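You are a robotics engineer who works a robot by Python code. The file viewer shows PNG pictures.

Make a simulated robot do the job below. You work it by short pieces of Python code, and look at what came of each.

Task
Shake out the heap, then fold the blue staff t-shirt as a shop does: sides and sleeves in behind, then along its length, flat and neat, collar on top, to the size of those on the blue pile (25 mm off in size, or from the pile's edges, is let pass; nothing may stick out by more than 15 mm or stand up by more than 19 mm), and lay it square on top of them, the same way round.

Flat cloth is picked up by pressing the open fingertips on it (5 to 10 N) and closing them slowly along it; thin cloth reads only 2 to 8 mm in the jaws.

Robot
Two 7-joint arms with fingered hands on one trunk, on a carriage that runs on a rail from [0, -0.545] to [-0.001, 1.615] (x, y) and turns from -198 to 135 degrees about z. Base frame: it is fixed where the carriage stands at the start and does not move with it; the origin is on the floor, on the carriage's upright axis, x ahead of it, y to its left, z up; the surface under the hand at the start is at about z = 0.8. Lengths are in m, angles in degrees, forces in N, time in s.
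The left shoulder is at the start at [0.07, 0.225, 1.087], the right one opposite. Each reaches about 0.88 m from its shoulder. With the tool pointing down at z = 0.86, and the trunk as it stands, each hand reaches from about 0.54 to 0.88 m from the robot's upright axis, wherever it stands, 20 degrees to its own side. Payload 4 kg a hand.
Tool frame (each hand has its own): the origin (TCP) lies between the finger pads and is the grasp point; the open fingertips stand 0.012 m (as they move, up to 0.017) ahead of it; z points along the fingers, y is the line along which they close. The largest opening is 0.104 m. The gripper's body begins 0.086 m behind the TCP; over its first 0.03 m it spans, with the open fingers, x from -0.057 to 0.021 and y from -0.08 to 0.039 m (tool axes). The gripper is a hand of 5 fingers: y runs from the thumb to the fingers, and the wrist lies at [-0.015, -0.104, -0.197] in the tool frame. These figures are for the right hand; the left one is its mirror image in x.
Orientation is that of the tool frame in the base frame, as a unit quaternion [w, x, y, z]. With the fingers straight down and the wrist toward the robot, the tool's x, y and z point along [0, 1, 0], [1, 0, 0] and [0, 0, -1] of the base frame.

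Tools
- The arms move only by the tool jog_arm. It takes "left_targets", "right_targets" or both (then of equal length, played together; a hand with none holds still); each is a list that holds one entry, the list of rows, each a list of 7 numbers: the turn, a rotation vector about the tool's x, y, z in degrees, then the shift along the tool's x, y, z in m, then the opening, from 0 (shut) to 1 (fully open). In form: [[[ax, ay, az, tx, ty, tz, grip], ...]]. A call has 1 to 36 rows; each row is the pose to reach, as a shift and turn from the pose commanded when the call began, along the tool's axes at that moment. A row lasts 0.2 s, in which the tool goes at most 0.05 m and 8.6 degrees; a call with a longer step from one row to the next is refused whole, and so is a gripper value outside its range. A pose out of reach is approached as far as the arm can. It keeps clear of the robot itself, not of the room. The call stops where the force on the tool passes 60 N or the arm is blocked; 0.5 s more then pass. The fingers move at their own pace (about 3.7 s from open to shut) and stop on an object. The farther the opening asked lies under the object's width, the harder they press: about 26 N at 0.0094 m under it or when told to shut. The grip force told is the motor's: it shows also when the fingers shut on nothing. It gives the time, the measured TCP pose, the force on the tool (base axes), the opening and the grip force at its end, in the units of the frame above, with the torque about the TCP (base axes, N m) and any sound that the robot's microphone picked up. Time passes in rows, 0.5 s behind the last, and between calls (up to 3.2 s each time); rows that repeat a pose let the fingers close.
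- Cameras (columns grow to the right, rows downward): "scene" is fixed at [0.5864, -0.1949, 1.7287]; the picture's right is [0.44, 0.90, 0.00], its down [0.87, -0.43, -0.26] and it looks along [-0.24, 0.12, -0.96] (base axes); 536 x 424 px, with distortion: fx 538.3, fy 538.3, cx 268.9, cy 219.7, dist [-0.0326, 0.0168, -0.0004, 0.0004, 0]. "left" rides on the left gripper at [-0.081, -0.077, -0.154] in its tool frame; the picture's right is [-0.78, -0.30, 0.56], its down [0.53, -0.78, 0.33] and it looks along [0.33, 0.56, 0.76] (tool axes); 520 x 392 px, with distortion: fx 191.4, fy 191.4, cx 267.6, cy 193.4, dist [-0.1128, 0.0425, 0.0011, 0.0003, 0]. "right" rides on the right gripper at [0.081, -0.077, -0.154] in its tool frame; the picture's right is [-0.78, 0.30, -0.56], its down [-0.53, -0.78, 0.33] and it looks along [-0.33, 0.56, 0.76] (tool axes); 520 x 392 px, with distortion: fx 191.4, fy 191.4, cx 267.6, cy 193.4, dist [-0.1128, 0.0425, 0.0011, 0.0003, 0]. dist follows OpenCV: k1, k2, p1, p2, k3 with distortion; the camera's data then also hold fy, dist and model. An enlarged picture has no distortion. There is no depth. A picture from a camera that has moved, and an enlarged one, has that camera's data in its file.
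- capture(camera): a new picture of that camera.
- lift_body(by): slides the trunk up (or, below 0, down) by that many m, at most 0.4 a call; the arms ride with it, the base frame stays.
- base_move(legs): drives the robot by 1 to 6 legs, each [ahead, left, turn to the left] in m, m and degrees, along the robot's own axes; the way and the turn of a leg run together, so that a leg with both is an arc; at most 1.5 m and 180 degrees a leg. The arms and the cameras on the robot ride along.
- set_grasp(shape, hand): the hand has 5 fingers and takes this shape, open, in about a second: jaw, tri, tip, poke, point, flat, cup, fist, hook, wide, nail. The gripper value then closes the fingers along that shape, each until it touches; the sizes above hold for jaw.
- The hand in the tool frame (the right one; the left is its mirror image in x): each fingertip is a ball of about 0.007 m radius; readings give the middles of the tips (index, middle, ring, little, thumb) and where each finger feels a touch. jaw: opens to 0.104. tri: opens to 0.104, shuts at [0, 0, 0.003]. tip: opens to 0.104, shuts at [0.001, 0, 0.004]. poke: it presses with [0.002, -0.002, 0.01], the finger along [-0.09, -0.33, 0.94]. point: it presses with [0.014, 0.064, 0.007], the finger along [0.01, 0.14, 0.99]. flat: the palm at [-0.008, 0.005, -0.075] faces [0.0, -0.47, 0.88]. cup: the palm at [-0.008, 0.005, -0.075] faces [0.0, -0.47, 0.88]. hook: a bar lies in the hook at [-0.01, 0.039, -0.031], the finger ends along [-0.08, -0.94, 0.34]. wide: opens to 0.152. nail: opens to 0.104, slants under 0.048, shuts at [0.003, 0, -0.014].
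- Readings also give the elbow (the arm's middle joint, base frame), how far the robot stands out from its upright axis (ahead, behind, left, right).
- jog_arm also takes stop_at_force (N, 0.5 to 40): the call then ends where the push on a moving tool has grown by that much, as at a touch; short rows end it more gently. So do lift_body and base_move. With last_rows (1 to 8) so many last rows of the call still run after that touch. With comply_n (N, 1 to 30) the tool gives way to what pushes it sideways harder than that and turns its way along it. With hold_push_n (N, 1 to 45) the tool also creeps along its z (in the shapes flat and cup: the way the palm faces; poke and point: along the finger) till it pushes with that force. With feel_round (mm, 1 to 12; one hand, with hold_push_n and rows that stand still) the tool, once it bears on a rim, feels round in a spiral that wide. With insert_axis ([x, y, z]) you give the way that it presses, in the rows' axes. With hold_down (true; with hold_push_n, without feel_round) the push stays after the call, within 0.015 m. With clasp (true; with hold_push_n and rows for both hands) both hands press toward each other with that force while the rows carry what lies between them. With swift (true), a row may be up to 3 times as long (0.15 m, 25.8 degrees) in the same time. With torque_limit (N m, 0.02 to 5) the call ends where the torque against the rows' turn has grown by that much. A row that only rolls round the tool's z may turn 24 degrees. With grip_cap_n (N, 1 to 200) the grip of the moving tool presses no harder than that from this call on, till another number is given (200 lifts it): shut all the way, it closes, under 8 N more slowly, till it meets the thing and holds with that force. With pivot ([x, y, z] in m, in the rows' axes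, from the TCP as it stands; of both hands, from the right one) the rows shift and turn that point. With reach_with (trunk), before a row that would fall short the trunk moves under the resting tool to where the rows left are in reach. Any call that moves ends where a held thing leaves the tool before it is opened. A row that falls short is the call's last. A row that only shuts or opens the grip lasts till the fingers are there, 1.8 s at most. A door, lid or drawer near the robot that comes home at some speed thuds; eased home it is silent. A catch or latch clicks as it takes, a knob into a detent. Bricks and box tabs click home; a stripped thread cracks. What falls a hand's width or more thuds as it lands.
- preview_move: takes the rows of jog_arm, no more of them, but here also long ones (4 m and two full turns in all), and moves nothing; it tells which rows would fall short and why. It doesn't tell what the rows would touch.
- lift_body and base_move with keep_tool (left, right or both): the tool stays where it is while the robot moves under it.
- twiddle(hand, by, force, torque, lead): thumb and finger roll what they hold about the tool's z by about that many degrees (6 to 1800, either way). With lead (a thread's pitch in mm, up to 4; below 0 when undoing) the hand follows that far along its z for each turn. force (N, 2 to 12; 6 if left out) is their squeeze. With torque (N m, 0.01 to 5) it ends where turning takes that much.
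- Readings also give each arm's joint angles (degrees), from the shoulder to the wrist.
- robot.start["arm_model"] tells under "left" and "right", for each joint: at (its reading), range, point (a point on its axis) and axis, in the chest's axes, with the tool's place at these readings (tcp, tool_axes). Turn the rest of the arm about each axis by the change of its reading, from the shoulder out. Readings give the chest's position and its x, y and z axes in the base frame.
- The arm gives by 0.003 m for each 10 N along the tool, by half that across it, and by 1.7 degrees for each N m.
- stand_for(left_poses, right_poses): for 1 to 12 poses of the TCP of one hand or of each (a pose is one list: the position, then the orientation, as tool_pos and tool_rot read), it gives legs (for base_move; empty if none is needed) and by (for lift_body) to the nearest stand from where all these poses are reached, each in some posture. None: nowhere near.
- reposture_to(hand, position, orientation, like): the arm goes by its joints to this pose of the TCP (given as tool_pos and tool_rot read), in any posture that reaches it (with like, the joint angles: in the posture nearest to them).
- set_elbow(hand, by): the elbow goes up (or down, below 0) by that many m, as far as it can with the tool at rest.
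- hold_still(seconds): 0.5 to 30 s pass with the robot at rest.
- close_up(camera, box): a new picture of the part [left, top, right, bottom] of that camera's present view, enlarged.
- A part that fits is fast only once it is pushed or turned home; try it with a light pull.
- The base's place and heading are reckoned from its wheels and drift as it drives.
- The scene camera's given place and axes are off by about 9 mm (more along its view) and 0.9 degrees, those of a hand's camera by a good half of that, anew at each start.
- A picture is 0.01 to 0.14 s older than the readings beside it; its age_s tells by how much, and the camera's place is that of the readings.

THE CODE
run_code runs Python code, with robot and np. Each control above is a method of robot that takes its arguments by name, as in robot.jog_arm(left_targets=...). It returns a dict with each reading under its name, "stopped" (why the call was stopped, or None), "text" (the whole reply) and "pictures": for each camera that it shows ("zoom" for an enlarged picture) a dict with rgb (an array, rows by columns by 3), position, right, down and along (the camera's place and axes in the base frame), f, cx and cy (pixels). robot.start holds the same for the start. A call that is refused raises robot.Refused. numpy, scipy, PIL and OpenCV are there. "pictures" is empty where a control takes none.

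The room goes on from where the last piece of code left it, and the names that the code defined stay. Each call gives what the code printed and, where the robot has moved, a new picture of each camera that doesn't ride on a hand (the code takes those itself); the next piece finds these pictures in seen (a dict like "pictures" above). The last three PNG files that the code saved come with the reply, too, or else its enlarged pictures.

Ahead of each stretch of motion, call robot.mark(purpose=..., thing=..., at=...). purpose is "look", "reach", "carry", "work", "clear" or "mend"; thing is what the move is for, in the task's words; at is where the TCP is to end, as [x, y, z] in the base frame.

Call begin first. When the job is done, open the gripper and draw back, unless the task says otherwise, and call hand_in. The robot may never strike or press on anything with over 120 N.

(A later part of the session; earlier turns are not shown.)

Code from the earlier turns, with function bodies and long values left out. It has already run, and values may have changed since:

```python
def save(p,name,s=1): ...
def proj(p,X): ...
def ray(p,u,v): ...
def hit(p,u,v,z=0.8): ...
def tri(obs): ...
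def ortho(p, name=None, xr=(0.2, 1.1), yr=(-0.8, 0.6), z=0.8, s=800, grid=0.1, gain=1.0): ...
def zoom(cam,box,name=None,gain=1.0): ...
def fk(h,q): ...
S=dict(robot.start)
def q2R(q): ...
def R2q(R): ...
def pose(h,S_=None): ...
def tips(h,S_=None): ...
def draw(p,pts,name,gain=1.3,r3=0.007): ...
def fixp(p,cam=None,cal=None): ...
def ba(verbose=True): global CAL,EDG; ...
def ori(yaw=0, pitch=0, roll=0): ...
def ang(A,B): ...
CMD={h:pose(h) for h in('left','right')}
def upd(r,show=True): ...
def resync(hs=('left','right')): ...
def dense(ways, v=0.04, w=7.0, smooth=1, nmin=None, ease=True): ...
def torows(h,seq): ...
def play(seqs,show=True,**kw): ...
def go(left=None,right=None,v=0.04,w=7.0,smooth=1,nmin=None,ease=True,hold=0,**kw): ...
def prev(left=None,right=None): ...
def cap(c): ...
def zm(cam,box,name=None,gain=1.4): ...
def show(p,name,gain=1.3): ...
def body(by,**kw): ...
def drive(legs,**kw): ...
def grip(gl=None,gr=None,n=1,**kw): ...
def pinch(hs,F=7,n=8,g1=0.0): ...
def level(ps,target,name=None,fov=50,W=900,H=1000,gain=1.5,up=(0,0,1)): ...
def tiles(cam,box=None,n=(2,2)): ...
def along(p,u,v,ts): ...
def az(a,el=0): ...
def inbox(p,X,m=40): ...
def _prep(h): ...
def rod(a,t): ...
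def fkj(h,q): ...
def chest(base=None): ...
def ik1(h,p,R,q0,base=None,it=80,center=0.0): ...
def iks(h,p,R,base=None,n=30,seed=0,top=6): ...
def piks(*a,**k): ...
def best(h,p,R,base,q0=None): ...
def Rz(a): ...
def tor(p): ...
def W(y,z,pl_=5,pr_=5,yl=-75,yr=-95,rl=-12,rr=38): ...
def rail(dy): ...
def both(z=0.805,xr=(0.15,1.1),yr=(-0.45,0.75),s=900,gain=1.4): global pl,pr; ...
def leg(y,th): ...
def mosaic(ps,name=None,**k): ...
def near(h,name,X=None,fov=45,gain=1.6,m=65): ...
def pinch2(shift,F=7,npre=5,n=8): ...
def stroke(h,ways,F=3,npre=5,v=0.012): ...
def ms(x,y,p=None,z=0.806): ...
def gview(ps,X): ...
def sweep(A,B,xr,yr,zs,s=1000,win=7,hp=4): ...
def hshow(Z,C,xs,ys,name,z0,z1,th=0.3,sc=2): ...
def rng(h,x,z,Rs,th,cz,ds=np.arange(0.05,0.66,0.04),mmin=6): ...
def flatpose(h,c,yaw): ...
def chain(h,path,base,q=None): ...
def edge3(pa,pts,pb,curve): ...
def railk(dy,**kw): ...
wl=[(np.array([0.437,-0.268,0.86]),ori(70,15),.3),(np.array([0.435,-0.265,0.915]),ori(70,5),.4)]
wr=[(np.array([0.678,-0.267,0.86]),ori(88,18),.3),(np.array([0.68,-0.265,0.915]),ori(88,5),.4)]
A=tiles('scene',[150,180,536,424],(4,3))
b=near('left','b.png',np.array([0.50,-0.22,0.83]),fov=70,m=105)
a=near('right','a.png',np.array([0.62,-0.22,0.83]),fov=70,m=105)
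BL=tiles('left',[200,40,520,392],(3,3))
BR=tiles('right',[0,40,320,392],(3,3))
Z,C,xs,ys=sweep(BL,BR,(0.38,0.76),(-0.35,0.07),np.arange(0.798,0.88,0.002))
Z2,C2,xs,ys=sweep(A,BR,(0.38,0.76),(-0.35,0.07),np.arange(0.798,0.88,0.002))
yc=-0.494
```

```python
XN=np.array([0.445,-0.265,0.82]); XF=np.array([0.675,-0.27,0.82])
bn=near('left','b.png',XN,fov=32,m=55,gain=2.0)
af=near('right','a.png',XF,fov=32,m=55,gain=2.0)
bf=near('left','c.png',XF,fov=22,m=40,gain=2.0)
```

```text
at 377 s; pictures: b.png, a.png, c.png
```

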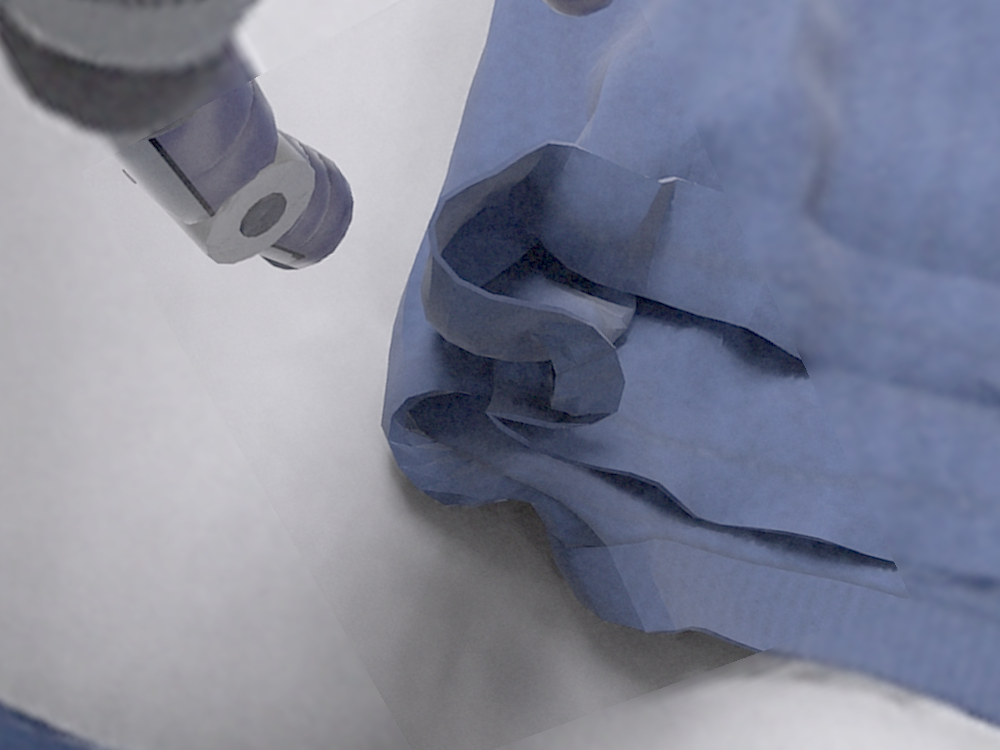

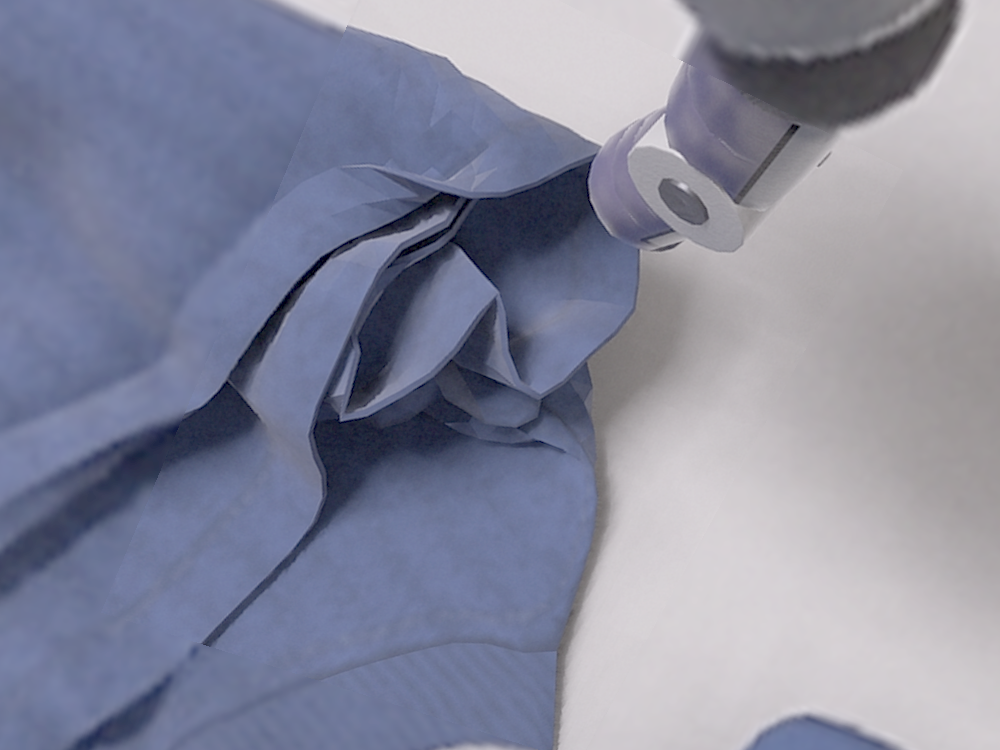

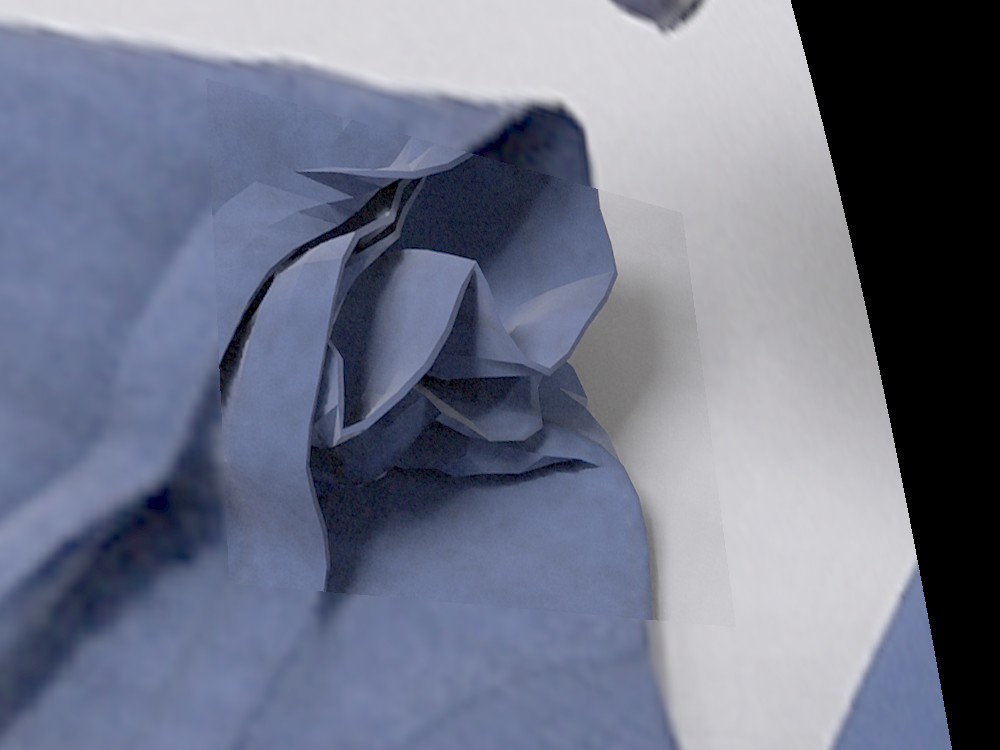

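```python
for nm,u,v,z in [('corner',385,425,0.815),('corner low',440,502,0.804),('wave',520,502,0.815),('tip',645,630,0.808),('hem lip',500,300,0.845),('hem lip low',550,420,0.825),('hem top',548,145,0.848),('hem side',432,240,0.845)]: print(nm,hit(bn,u,v,z).round(4))
for nm,p1,p2 in [('flap tip',(535,398),(545,372)),('inner',(343,418),(337,442)),('peak',(497,290),(473,260)),('top',(470,197),(420,175)),('lip',(635,308),(616,273))]: print(nm,tri([(af,*p1),(bf,*p2)])[0].round(4))
for u,v in [(590,370),(595,480),(590,560),(558,650)]: print(hit(af,u,v,0.804).round(4))
```

```text
corner [ 0.4255 -0.2813  0.815 ]
corner low [ 0.4403 -0.2898  0.804 ]
wave [ 0.4573 -0.2882  0.815 ]
tip [ 0.4885 -0.303   0.808 ]
hem lip [ 0.4438 -0.2615  0.845 ]
hem lip low [ 0.4584 -0.2734  0.825 ]
hem top [ 0.4418 -0.2266  0.848 ]
hem side [ 0.4269 -0.2532  0.845 ]
flap tip [ 0.6748 -0.2793  0.8256]
inner [ 0.6451 -0.2574  0.8257]
peak [ 0.681  -0.2621  0.8381]
top [ 0.6884 -0.2473  0.8449]
lip [ 0.7039 -0.278   0.8227]
[ 0.6946 -0.2769  0.804 ]
[ 0.6781 -0.2952  0.804 ]
[ 0.6655 -0.3065  0.804 ]
[ 0.6484 -0.315   0.804 ]
at 377 s; pictures: none, as the robot has not moved
```

```python
PL=np.array([0.446,-0.273,0.823]); PR=np.array([0.672,-0.282,0.823]); RL=ori(73,7); RR=ori(98,7)
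wl=[(PL+[-0.012,0.004,0.045],RL,.42),(PL,RL,.42)]
wr=[(PR+[0.028,0.004,0.045],RR,.42),(PR,RR,.42)]
prev(left=wl,right=wr)
robot.mark(purpose='reach',thing='shoulder corners of the folded t-shirt',at=list(PR))
r=go(left=wl,right=wr,v=0.02)
print(tips('left').round(4),tips('right').round(4))
b=near('left','b.png',PL,fov=45,m=70,gain=2)
a=near('right','a.png',PR,fov=45,m=70,gain=2)
```

```text
every row is in reach
left fingertips at the last pose, as now bent (base frame): [[0.459, -0.248, 0.822], [0.443, -0.243, 0.822], [0.427, -0.238, 0.826], [0.412, -0.234, 0.839], [0.437, -0.299, 0.817]]
right fingertips at the last pose, as now bent (base frame): [[0.662, -0.255, 0.823], [0.679, -0.253, 0.823], [0.696, -0.25, 0.826], [0.711, -0.247, 0.839], [0.676, -0.309, 0.818]]
t 378.6 stopped None base [-0.0013, -0.4797, 36.8] chest z 1.1457
  left [0.4453, -0.2729, 0.8231] F [-0.1, 0.7, 0.9] gap 0.0434 gf 0.2 q [73.3, -8.8, -98.1, 86.1, 40.5, -112.9, 128.1]
  right [0.6718, -0.2826, 0.824] F [0.3, -0.2, 0.9] gap 0.0442 gf 0.0 q [58.4, 42.9, -57.8, 67.0, 99.6, -59.3, -53.4]
[[ 0.4593 -0.2464  0.822 ]
 [ 0.443  -0.243   0.8225]
 [ 0.4274 -0.2382  0.826 ]
 [ 0.4124 -0.2324  0.8386]
 [ 0.4363 -0.3006  0.8164]] [[ 0.6615 -0.2547  0.8238]
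 [ 0.6784 -0.2522  0.8234]
 [ 0.6951 -0.249   0.8265]
 [ 0.7097 -0.2471  0.8399]
 [ 0.6753 -0.3113  0.8187]]
at 379 s; pictures: scene, b.png, a.png
```

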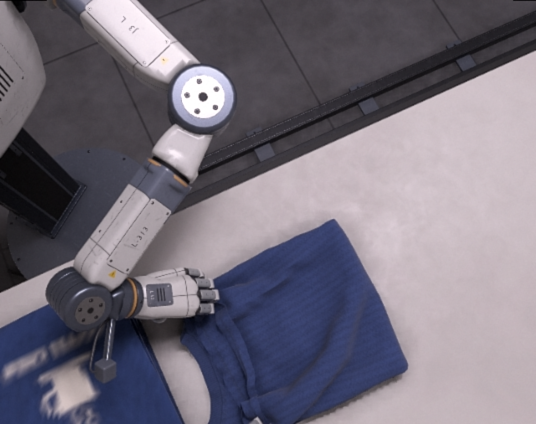

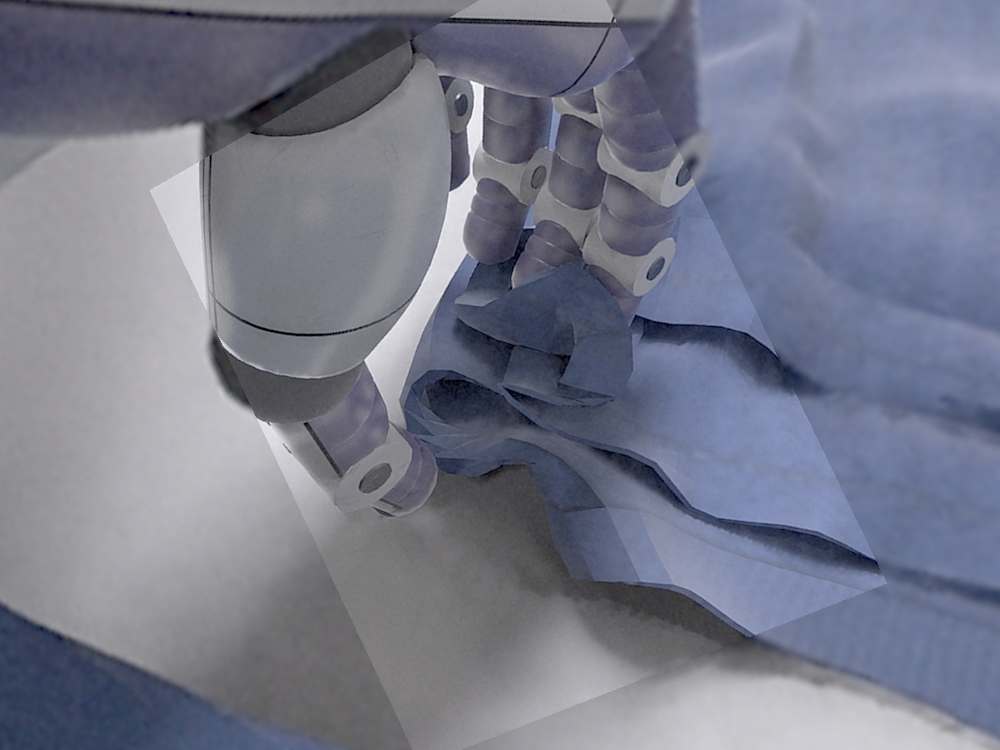

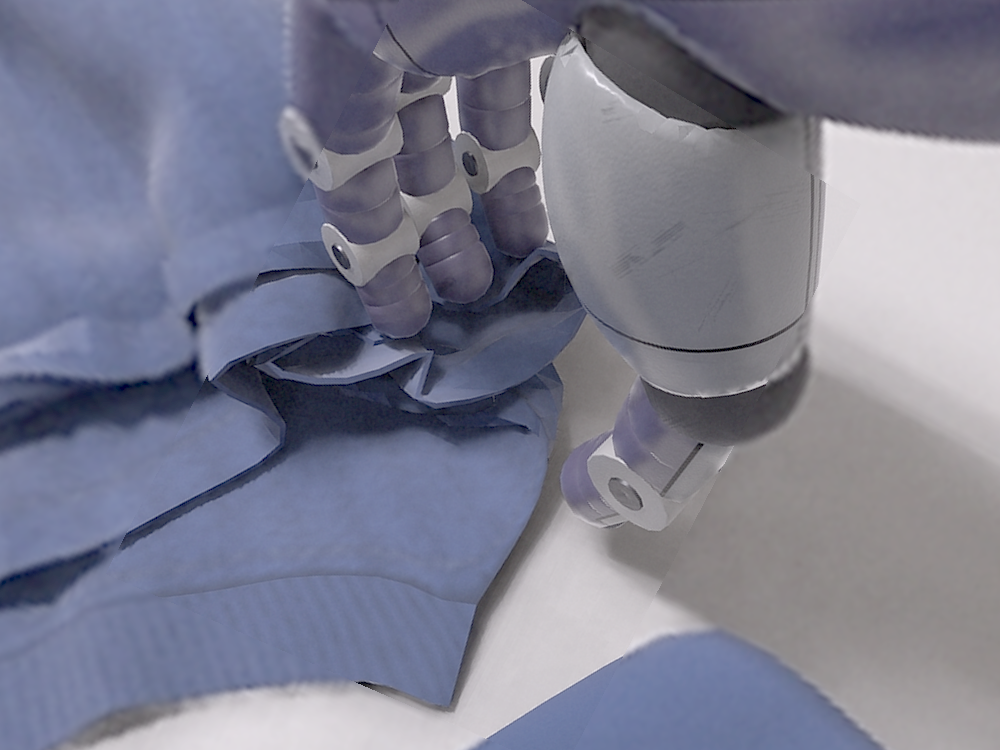

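```python
robot.mark(purpose='carry',thing='folded t-shirt',at=[0.669,-0.263,0.816])
r=pinch2({'left':list(0.019*RL[:,1]*[1,1,0]),'right':list(0.019*RR[:,1]*[1,1,0])},F=8,npre=5,n=10)
b=near('left','b.png',None,fov=55,m=80,gain=2)
a=near('right','a.png',None,fov=55,m=80,gain=2)
```

```text
t 383.1 stopped None base [-0.0013, -0.4797, 36.9] chest z 1.1457
  left [0.4502, -0.2553, 0.8158] F [-1.4, -0.6, 8.7] gap 0.0081 gf 26.3 q [73.1, -7.2, -98.6, 84.9, 39.3, -110.8, 126.4]
  right [0.6683, -0.2623, 0.817] F [1.9, -0.8, 7.9] gap 0.0042 gf 25.8 q [58.7, 39.6, -58.0, 64.1, 98.4, -58.4, -53.7]
left [[-0.0061, 0.0124, 0.003], [0.0111, 0.0113, 0.0033], [0.0268, 0.0071, 0.0003], [0.0432, 0.0078, -0.0125], [-0.0038, -0.0037, -0.0005]]
right [[0.0057, 0.0095, 0.0039], [-0.0115, 0.0064, 0.0018], [-0.0278, 0.0047, -0.0001], [-0.0418, 0.0068, -0.0119], [0.0014, 0.0045, -0.002]]
at 383 s; pictures: scene, b.png, a.png
```

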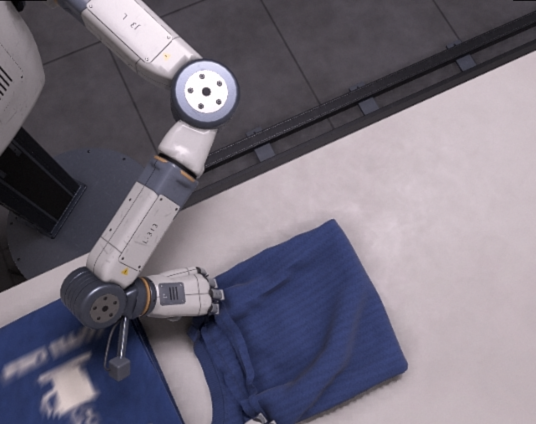

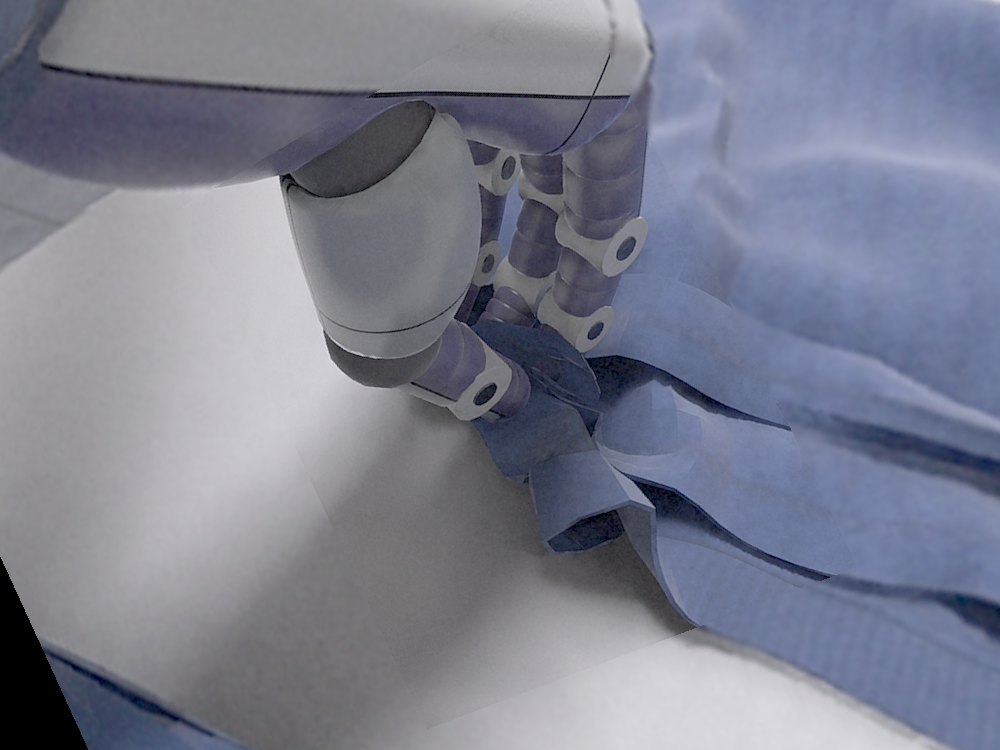

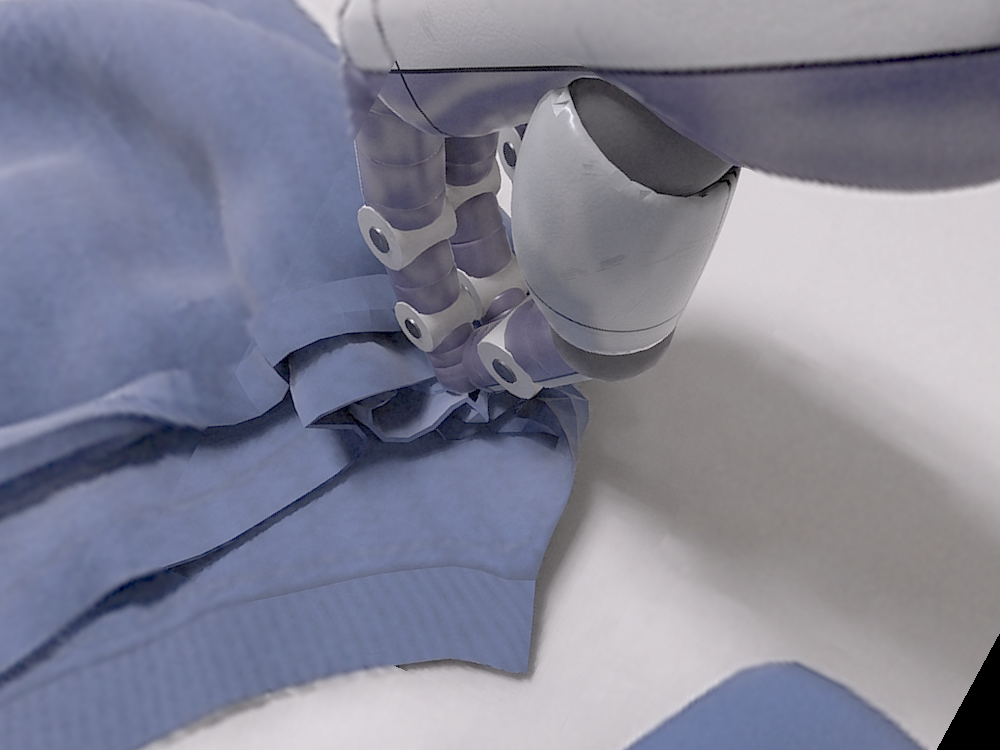

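```python
CMD['left']=(CMD['left'][0]-np.array([0,0,0.004]),CMD['left'][1]); CMD['right']=(CMD['right'][0]-np.array([0,0,0.004]),CMD['right'][1])
robot.mark(purpose='mend',thing='far shoulder corner of the folded t-shirt',at=[0.672,-0.279,0.82])
RR=ori(98,16)
r=go(right=[(np.array([0.669,-0.264,0.822]),ori(98,7),.12),(np.array([0.670,-0.272,0.836]),ori(98,10),.30),(np.array([0.672,-0.279,0.845]),RR,.47)],v=0.012,ease=False,smooth=0)
if r['stopped']: r=go(right=[(np.array([0.672,-0.279,0.845]),RR,.47)],v=0.012,ease=False,smooth=0)
resync(['right'])
print(tips('right').round(4),S['right_fingertips'])
a=near('right','a.png',np.array([0.67,-0.275,0.82]),fov=45,m=70,gain=2)
c=near('left','c.png',np.array([0.67,-0.275,0.82]),fov=26,m=45,gain=2)
```

```text
t 385.8 stopped None base [-0.0013, -0.4798, 36.8] chest z 1.1457
  left [0.4508, -0.255, 0.8158] F [-1.7, -0.6, 9.0] gap 0.0081 gf 26.3 q [73.1, -7.2, -98.6, 84.9, 39.3, -110.9, 126.4]
  right [0.6729, -0.2784, 0.8427] F [0.0, -0.4, 0.2] gap 0.0481 gf 0.1 q [54.6, 43.8, -51.6, 67.3, 105.7, -57.7, -59.0]
[[ 0.6621 -0.2485  0.8474]
 [ 0.6795 -0.2442  0.8475]
 [ 0.6968 -0.2436  0.8513]
 [ 0.7114 -0.2428  0.8636]
 [ 0.6771 -0.3072  0.8317]] [[0.0065, 0.0312, 0.0039], [-0.0113, 0.033, 0.0042], [-0.0285, 0.0323, -0.0001], [-0.043, 0.0344, -0.0123], [-0.0002, -0.031, 0.0028]]
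at 386 s; pictures: scene, a.png, c.png
```

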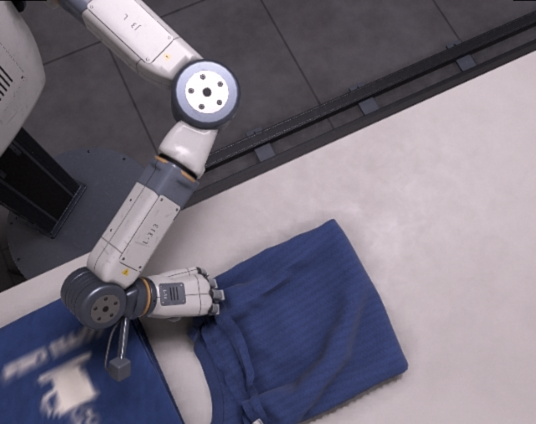

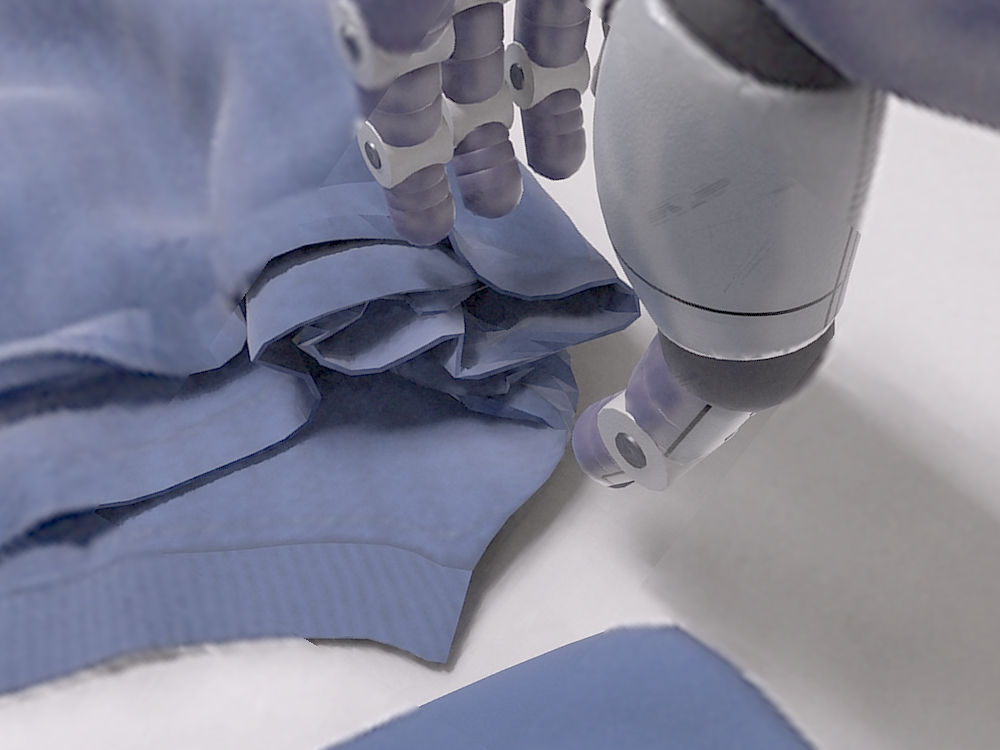

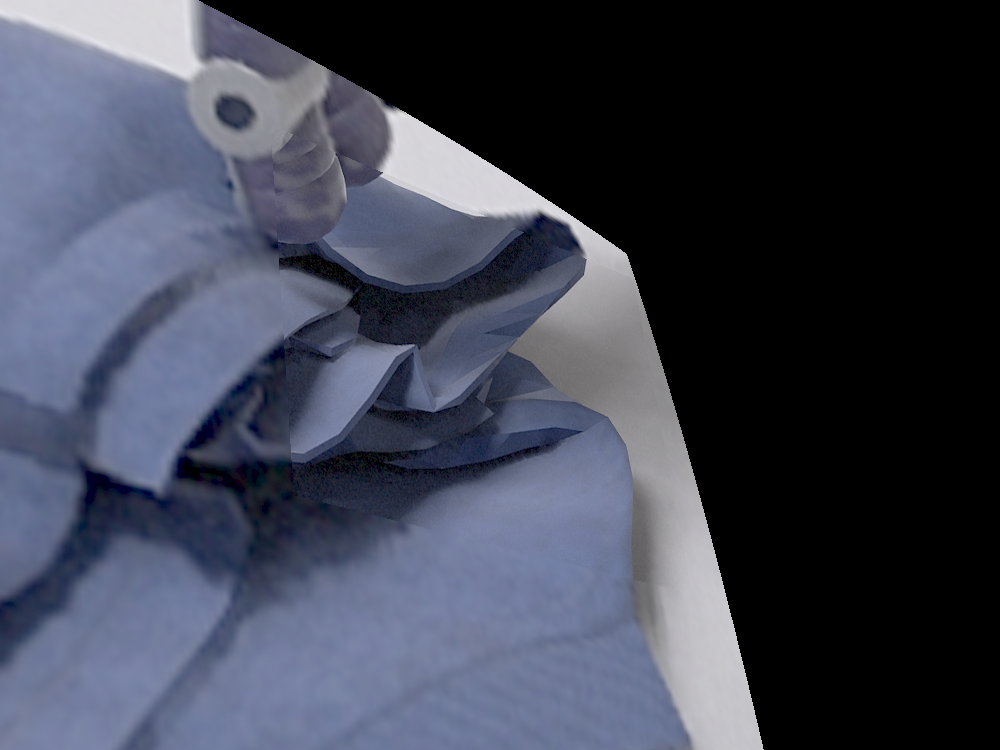

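```python
for nm,p1,p2 in [('sh corner',(568,430),(608,417)),('band',(472,571),(635,620)),('lip',(458,377),(435,410)),('peak',(463,307),(413,346)),('hem out',(637,303),(583,255)),('panel',(530,298),(410,290)),('back',(478,283),(355,293))]: print(nm,[np.round(x,4) for x in tri([(a,*p1),(c,*p2)])])
```

```text
sh corner [array([ 0.681 , -0.2876,  0.8097]), array([0., 0.])]
band [array([ 0.6491, -0.308 ,  0.8039]), array([0.0005, 0.0005])]
lip [array([ 0.6626, -0.2683,  0.816 ]), array([0., 0.])]
peak [array([ 0.6679, -0.2599,  0.8243]), array([0.0029, 0.0029])]
hem out [array([ 0.7087, -0.2679,  0.8188]), array([0.0015, 0.0015])]
panel [array([ 0.6902, -0.2474,  0.8134]), array([0.001, 0.001])]
back [array([ 0.6774, -0.245 ,  0.8201]), array([0.0003, 0.0003])]
at 386 s; pictures: none, as the robot has not moved
```

```python
r=go(right=[(np.array([0.676,-0.275,0.835]),ori(98,13),.47),(np.array([0.671,-0.2735,0.8155]),ori(98,13),.47)],v=0.01,ease=False,smooth=0)
print(tips('right').round(4))
r=go(right=[(np.array([0.670,-0.263,0.8150]),ori(98,18.5),.28),(np.array([0.669,-0.257,0.8158]),ori(98,23),.155)],v=0.003,w=2,ease=False,smooth=0)
print(tips('right').round(4))
a=near('right','a.png',None,fov=45,m=70,gain=2)
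c=near('left','c.png',np.array([0.67,-0.265,0.82]),fov=26,m=45,gain=2)
```

```text
t 386.8 stopped None base [-0.0013, -0.4798, 36.8] chest z 1.1458
  left [0.4506, -0.255, 0.8158] F [-1.2, -0.1, 8.9] gap 0.0078 gf 26.1 q [73.1, -7.2, -98.6, 84.8, 39.3, -110.8, 126.4]
  right [0.6716, -0.2736, 0.8197] F [0.7, -1.0, 6.9] gap 0.0484 gf 0.0 q [54.2, 42.0, -52.9, 65.8, 102.8, -56.6, -59.0]
[[ 0.6608 -0.2435  0.823 ]
 [ 0.6782 -0.2393  0.8233]
 [ 0.6954 -0.2386  0.8275]
 [ 0.7098 -0.2373  0.84  ]
 [ 0.6768 -0.3034  0.8105]]
t 388.6 stopped None base [-0.0013, -0.4798, 36.8] chest z 1.1457
  left [0.4507, -0.255, 0.8158] F [-1.3, -0.5, 8.8] gap 0.0078 gf 26.3 q [73.1, -7.2, -98.6, 84.9, 39.3, -110.9, 126.4]
  right [0.6687, -0.2574, 0.8173] F [0.0, -0.9, 2.2] gap 0.0146 gf 5.4 q [48.8, 39.9, -46.3, 63.5, 110.6, -54.0, -68.7]
[[ 0.6603 -0.2461  0.8193]
 [ 0.6778 -0.2424  0.8198]
 [ 0.6947 -0.2431  0.8227]
 [ 0.7101 -0.2438  0.8341]
 [ 0.6682 -0.2622  0.8163]]
at 389 s; pictures: scene, a.png, c.png
```

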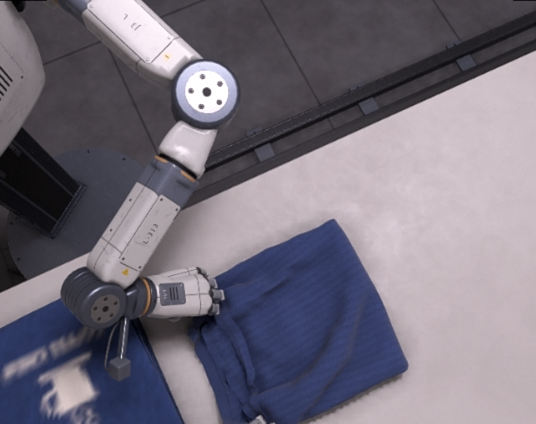

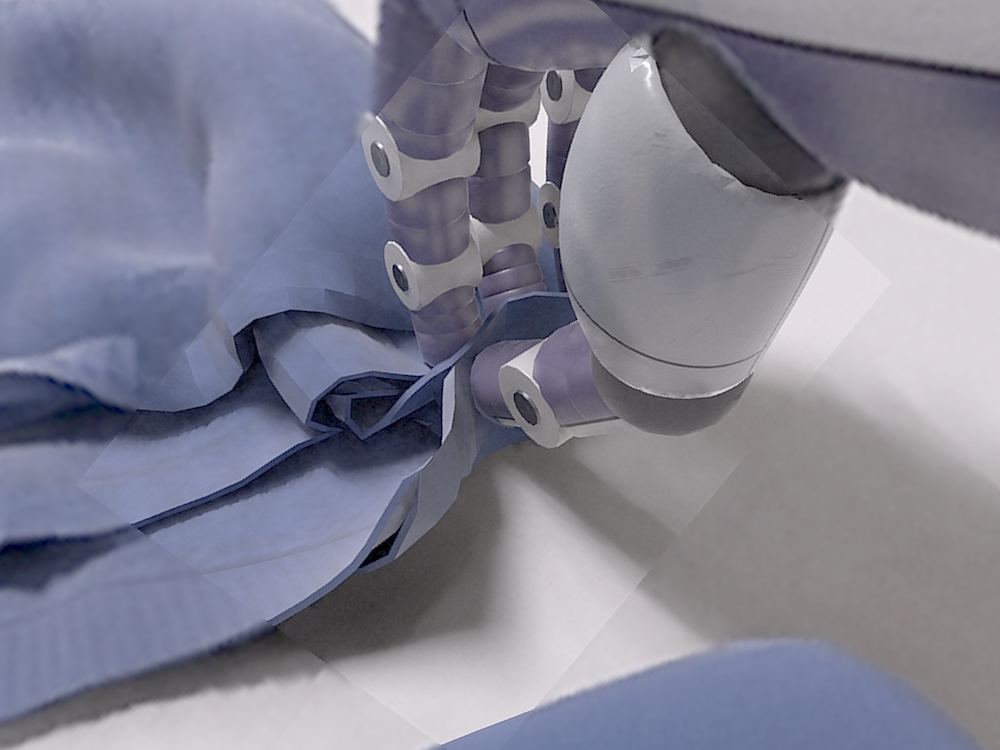

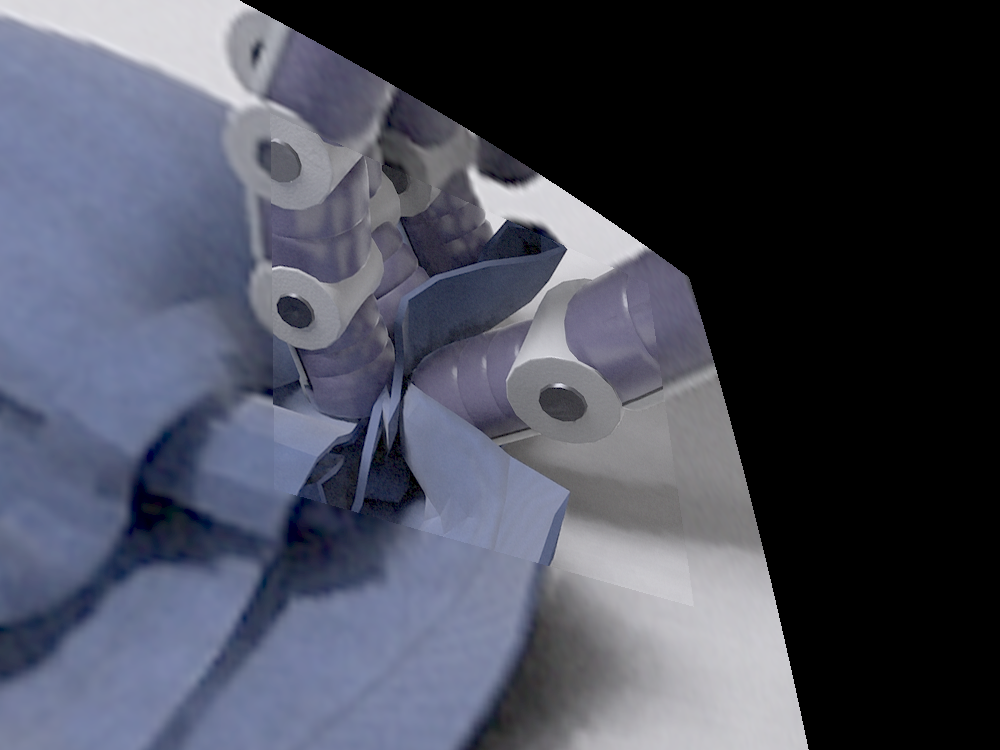

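```python
r=go(right=[(np.array([0.669,-0.255,0.8135]),ori(98,23),0)],v=0.003,ease=False,hold=3)
print(S['right_fingertips'])
robot.mark(purpose='carry',thing='folded t-shirt',at=[0.672,-0.235,0.875])
r=go(left=[(np.array([0.450,-0.253,0.835]),ori(73,7),0),(np.array([0.447,-0.23,0.875]),ori(74,3),0)],right=[(np.array([0.669,-0.255,0.835]),ori(98,19),0),(np.array([0.672,-0.235,0.875]),ori(98,8),0)],v=0.015)
resync()
b=near('left','b.png',np.array([0.48,-0.235,0.85]),fov=65,m=95,gain=2)
a=near('right','a.png',np.array([0.64,-0.24,0.85]),fov=65,m=95,gain=2)
```

```text
t 390.2 stopped None base [-0.0013, -0.4798, 36.8] chest z 1.1457
  left [0.4506, -0.255, 0.8158] F [-0.9, -0.4, 8.6] gap 0.0078 gf 25.7 q [73.1, -7.2, -98.6, 84.9, 39.3, -110.9, 126.4]
  right [0.669, -0.2554, 0.8163] F [-1.0, -0.9, 4.3] gap 0.0049 gf 26.0 q [48.9, 39.5, -46.2, 63.0, 110.5, -54.0, -69.0]
[[0.0032, 0.0103, 0.0032], [-0.0116, 0.0084, 0.003], [-0.028, 0.0051, 0.0012], [-0.0432, 0.006, -0.012], [-0.001, -0.0019, 0.0003]]
t 392.8 stopped None base [-0.0013, -0.4797, 36.8] chest z 1.146
  left [0.4482, -0.2277, 0.8745] F [0.1, 0.6, 0.0] gap 0.0044 gf 26.2 q [79.4, -1.5, -92.7, 90.5, 47.0, -112.2, 123.7]
  right [0.6722, -0.2355, 0.8758] F [-0.2, -0.1, -0.5] gap 0.0039 gf 26.1 q [65.0, 37.9, -58.4, 64.3, 97.5, -61.9, -48.2]
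at 393 s; pictures: scene, b.png, a.png
```

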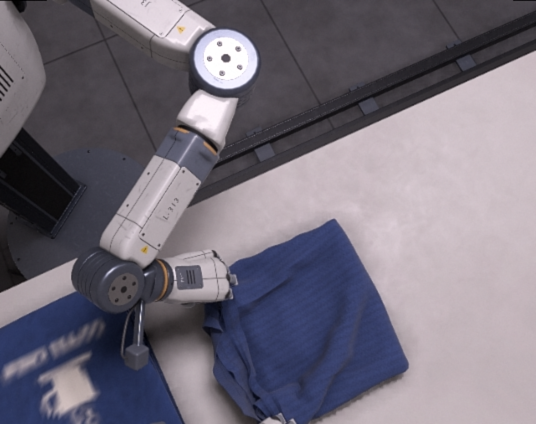

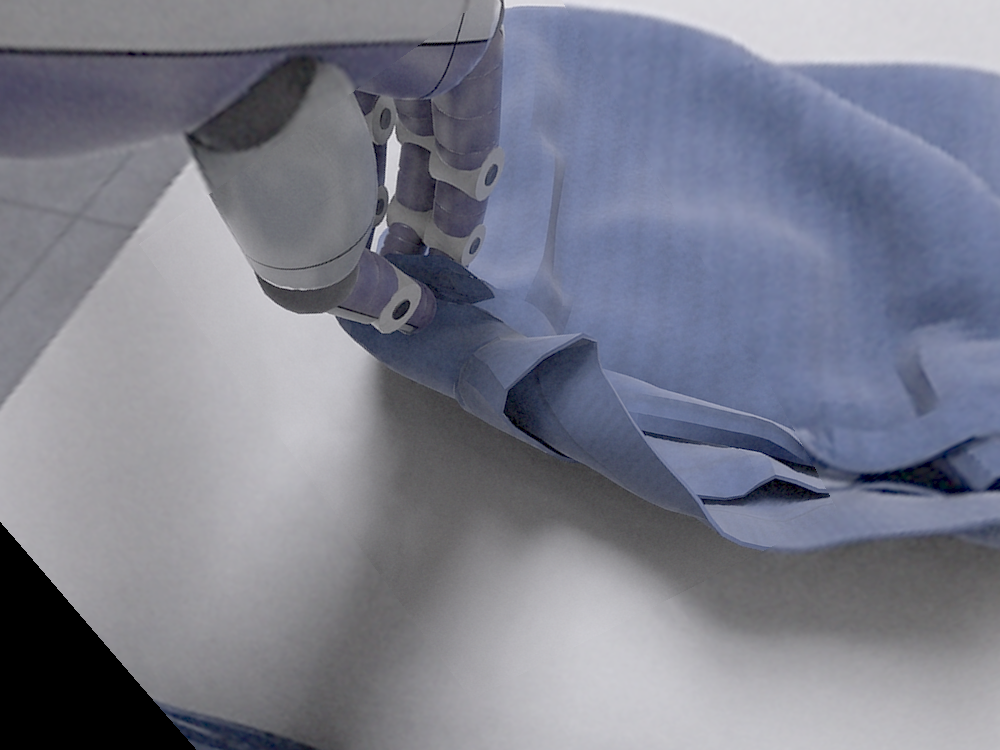

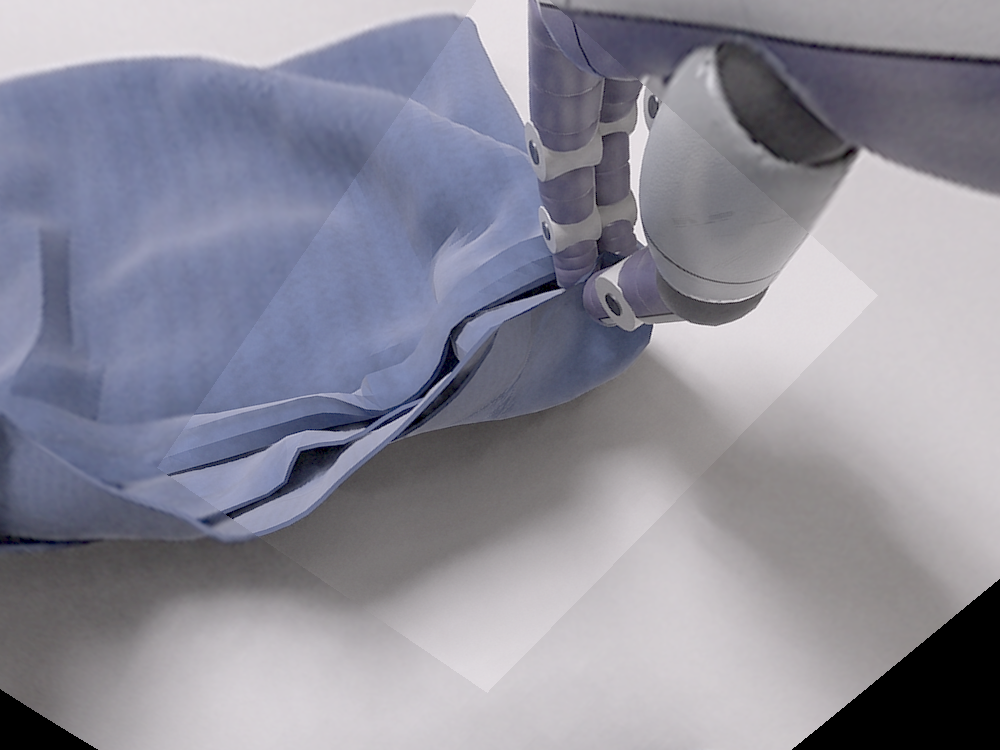

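```python
robot.mark(purpose='carry',thing='folded t-shirt',at=[0.68,-0.155,1.02])
wl=[(np.array([0.442,-0.19,0.93]),ori(76,0),0),(np.array([0.440,-0.15,1.02]),ori(78,-3),0)]
wr=[(np.array([0.678,-0.196,0.93]),ori(98,2),0),(np.array([0.680,-0.155,1.02]),ori(98,-3),0)]
prev(left=wl,right=wr)
r=go(left=wl,right=wr,v=0.025)
b=near('left','b.png',np.array([0.52,-0.15,0.96]),fov=85,m=120,gain=1.8)
a=near('right','a.png',np.array([0.61,-0.155,0.96]),fov=85,m=120,gain=1.8)
```

```text
every row is in reach
left fingertips at the last pose, as now bent (base frame): [[0.446, -0.14, 1.015], [0.43, -0.139, 1.015], [0.414, -0.141, 1.019], [0.399, -0.135, 1.031], [0.442, -0.154, 1.02]]
right fingertips at the last pose, as now bent (base frame): [[0.676, -0.145, 1.016], [0.69, -0.146, 1.017], [0.707, -0.147, 1.019], [0.722, -0.143, 1.032], [0.681, -0.157, 1.02]]
t 395.1 stopped None base [-0.0013, -0.4798, 36.8] chest z 1.145
  left [0.4397, -0.1504, 1.0198] F [0.1, 0.6, -0.1] gap 0.0044 gf 26.6 q [107.1, 9.4, -97.2, 91.1, 77.6, -102.9, 119.1]
  right [0.6791, -0.1548, 1.0195] F [-0.5, 0.4, -0.5] gap 0.0036 gf 25.9 q [89.3, 16.6, -63.8, 35.7, 91.8, -79.7, -44.3]
at 396 s; pictures: scene, b.png, a.png
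```

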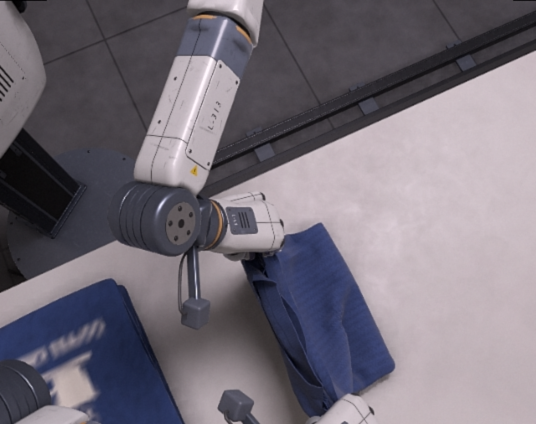

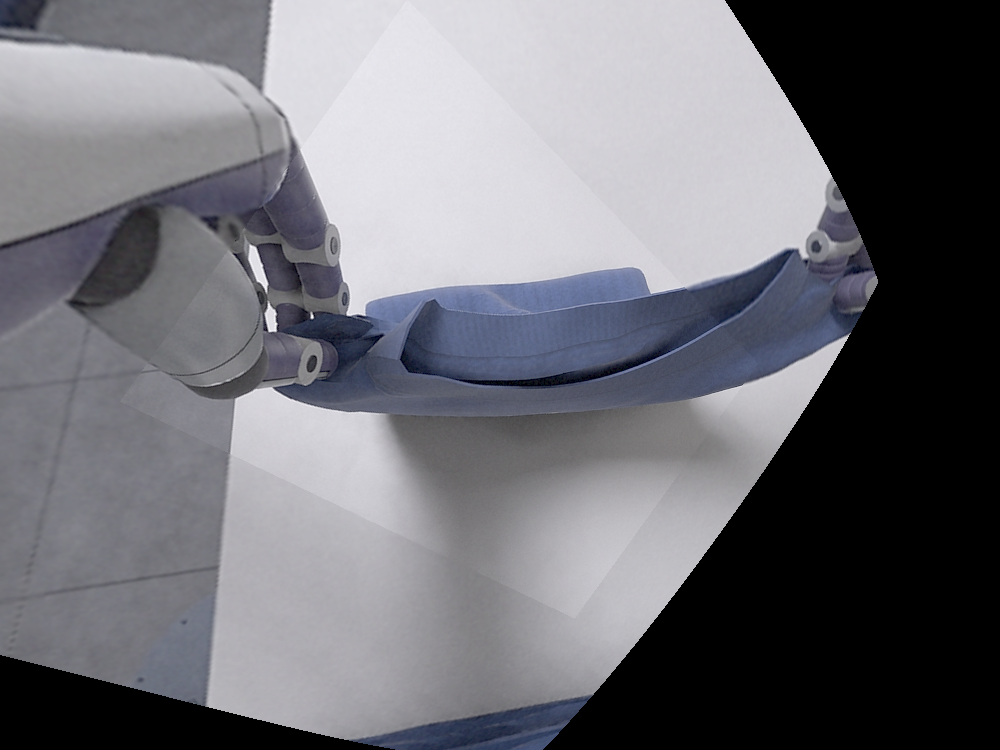

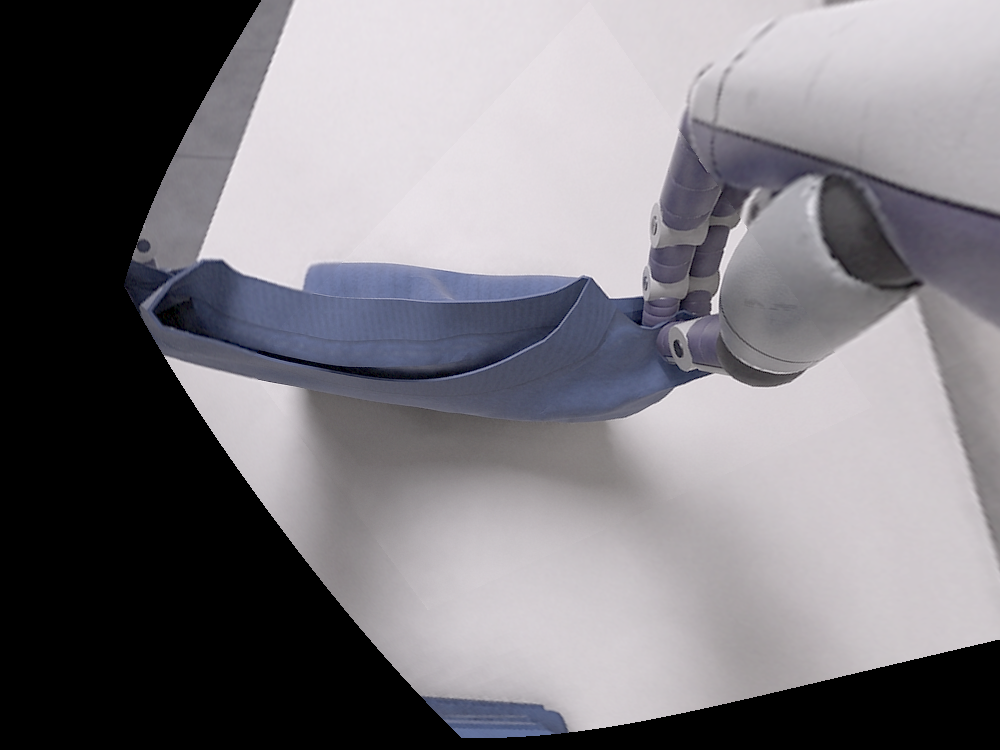

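```python
def pk(c,psi,pitch,d=0.120,dz=0,g=0):
    n=np.array([-np.sin(np.radians(psi)),np.cos(np.radians(psi)),0]); c=np.array(c,float)
    return (c+d*n+[0,0,dz],ori(psi-11,pitch),g),(c-d*n-[0,0,dz],ori(psi+9,pitch),g)
def pw(lst):
    w=[pk(*x) for x in lst]; return dict(left=[x[0] for x in w],right=[x[1] for x in w])
W1=pw([((0.555,-0.145,1.12),88,-5),((0.53,-0.15,1.18),80,-6),((0.49,-0.16,1.205),67,-8),((0.44,-0.175,1.21),53,-10),((0.39,-0.187,1.21),38.3,-12)])
prev(**W1)
```

```text
every row is in reach
left fingertips at the last pose, as now bent (base frame): [[0.327, -0.092, 1.203], [0.317, -0.079, 1.204], [0.306, -0.067, 1.209], [0.303, -0.051, 1.22], [0.314, -0.097, 1.209]]
right fingertips at the last pose, as now bent (base frame): [[0.469, -0.273, 1.204], [0.476, -0.284, 1.205], [0.487, -0.297, 1.208], [0.501, -0.305, 1.22], [0.463, -0.283, 1.21]]
at 396 s; pictures: scene
```

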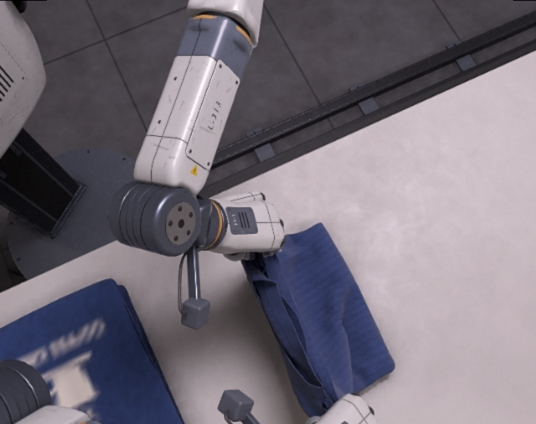

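```python
robot.mark(purpose='carry',thing='folded t-shirt',at=[0.464,-0.281,1.21])
r=go(**W1,v=0.025,w=4)
b=near('left','b.png',np.array([0.39,-0.187,1.10]),fov=85,m=120,gain=1.8)
a=near('right','a.png',np.array([0.39,-0.187,1.10]),fov=85,m=120,gain=1.8)
```

```text
t 400.6 stopped None base [-0.0013, -0.4797, 36.8] chest z 1.1469
  left [0.3154, -0.0927, 1.2094] F [-0.2, 0.2, 0.1] gap 0.0 gf 25.5 q [124.8, 37.6, -85.8, 99.2, 101.4, -95.5, 54.6]
  right [0.4639, -0.281, 1.2095] F [0.0, 0.6, -0.7] gap 0.0034 gf 25.8 q [115.2, 35.8, -73.5, 98.0, 94.9, -102.6, 53.8]
at 402 s; pictures: scene, b.png, a.png
```

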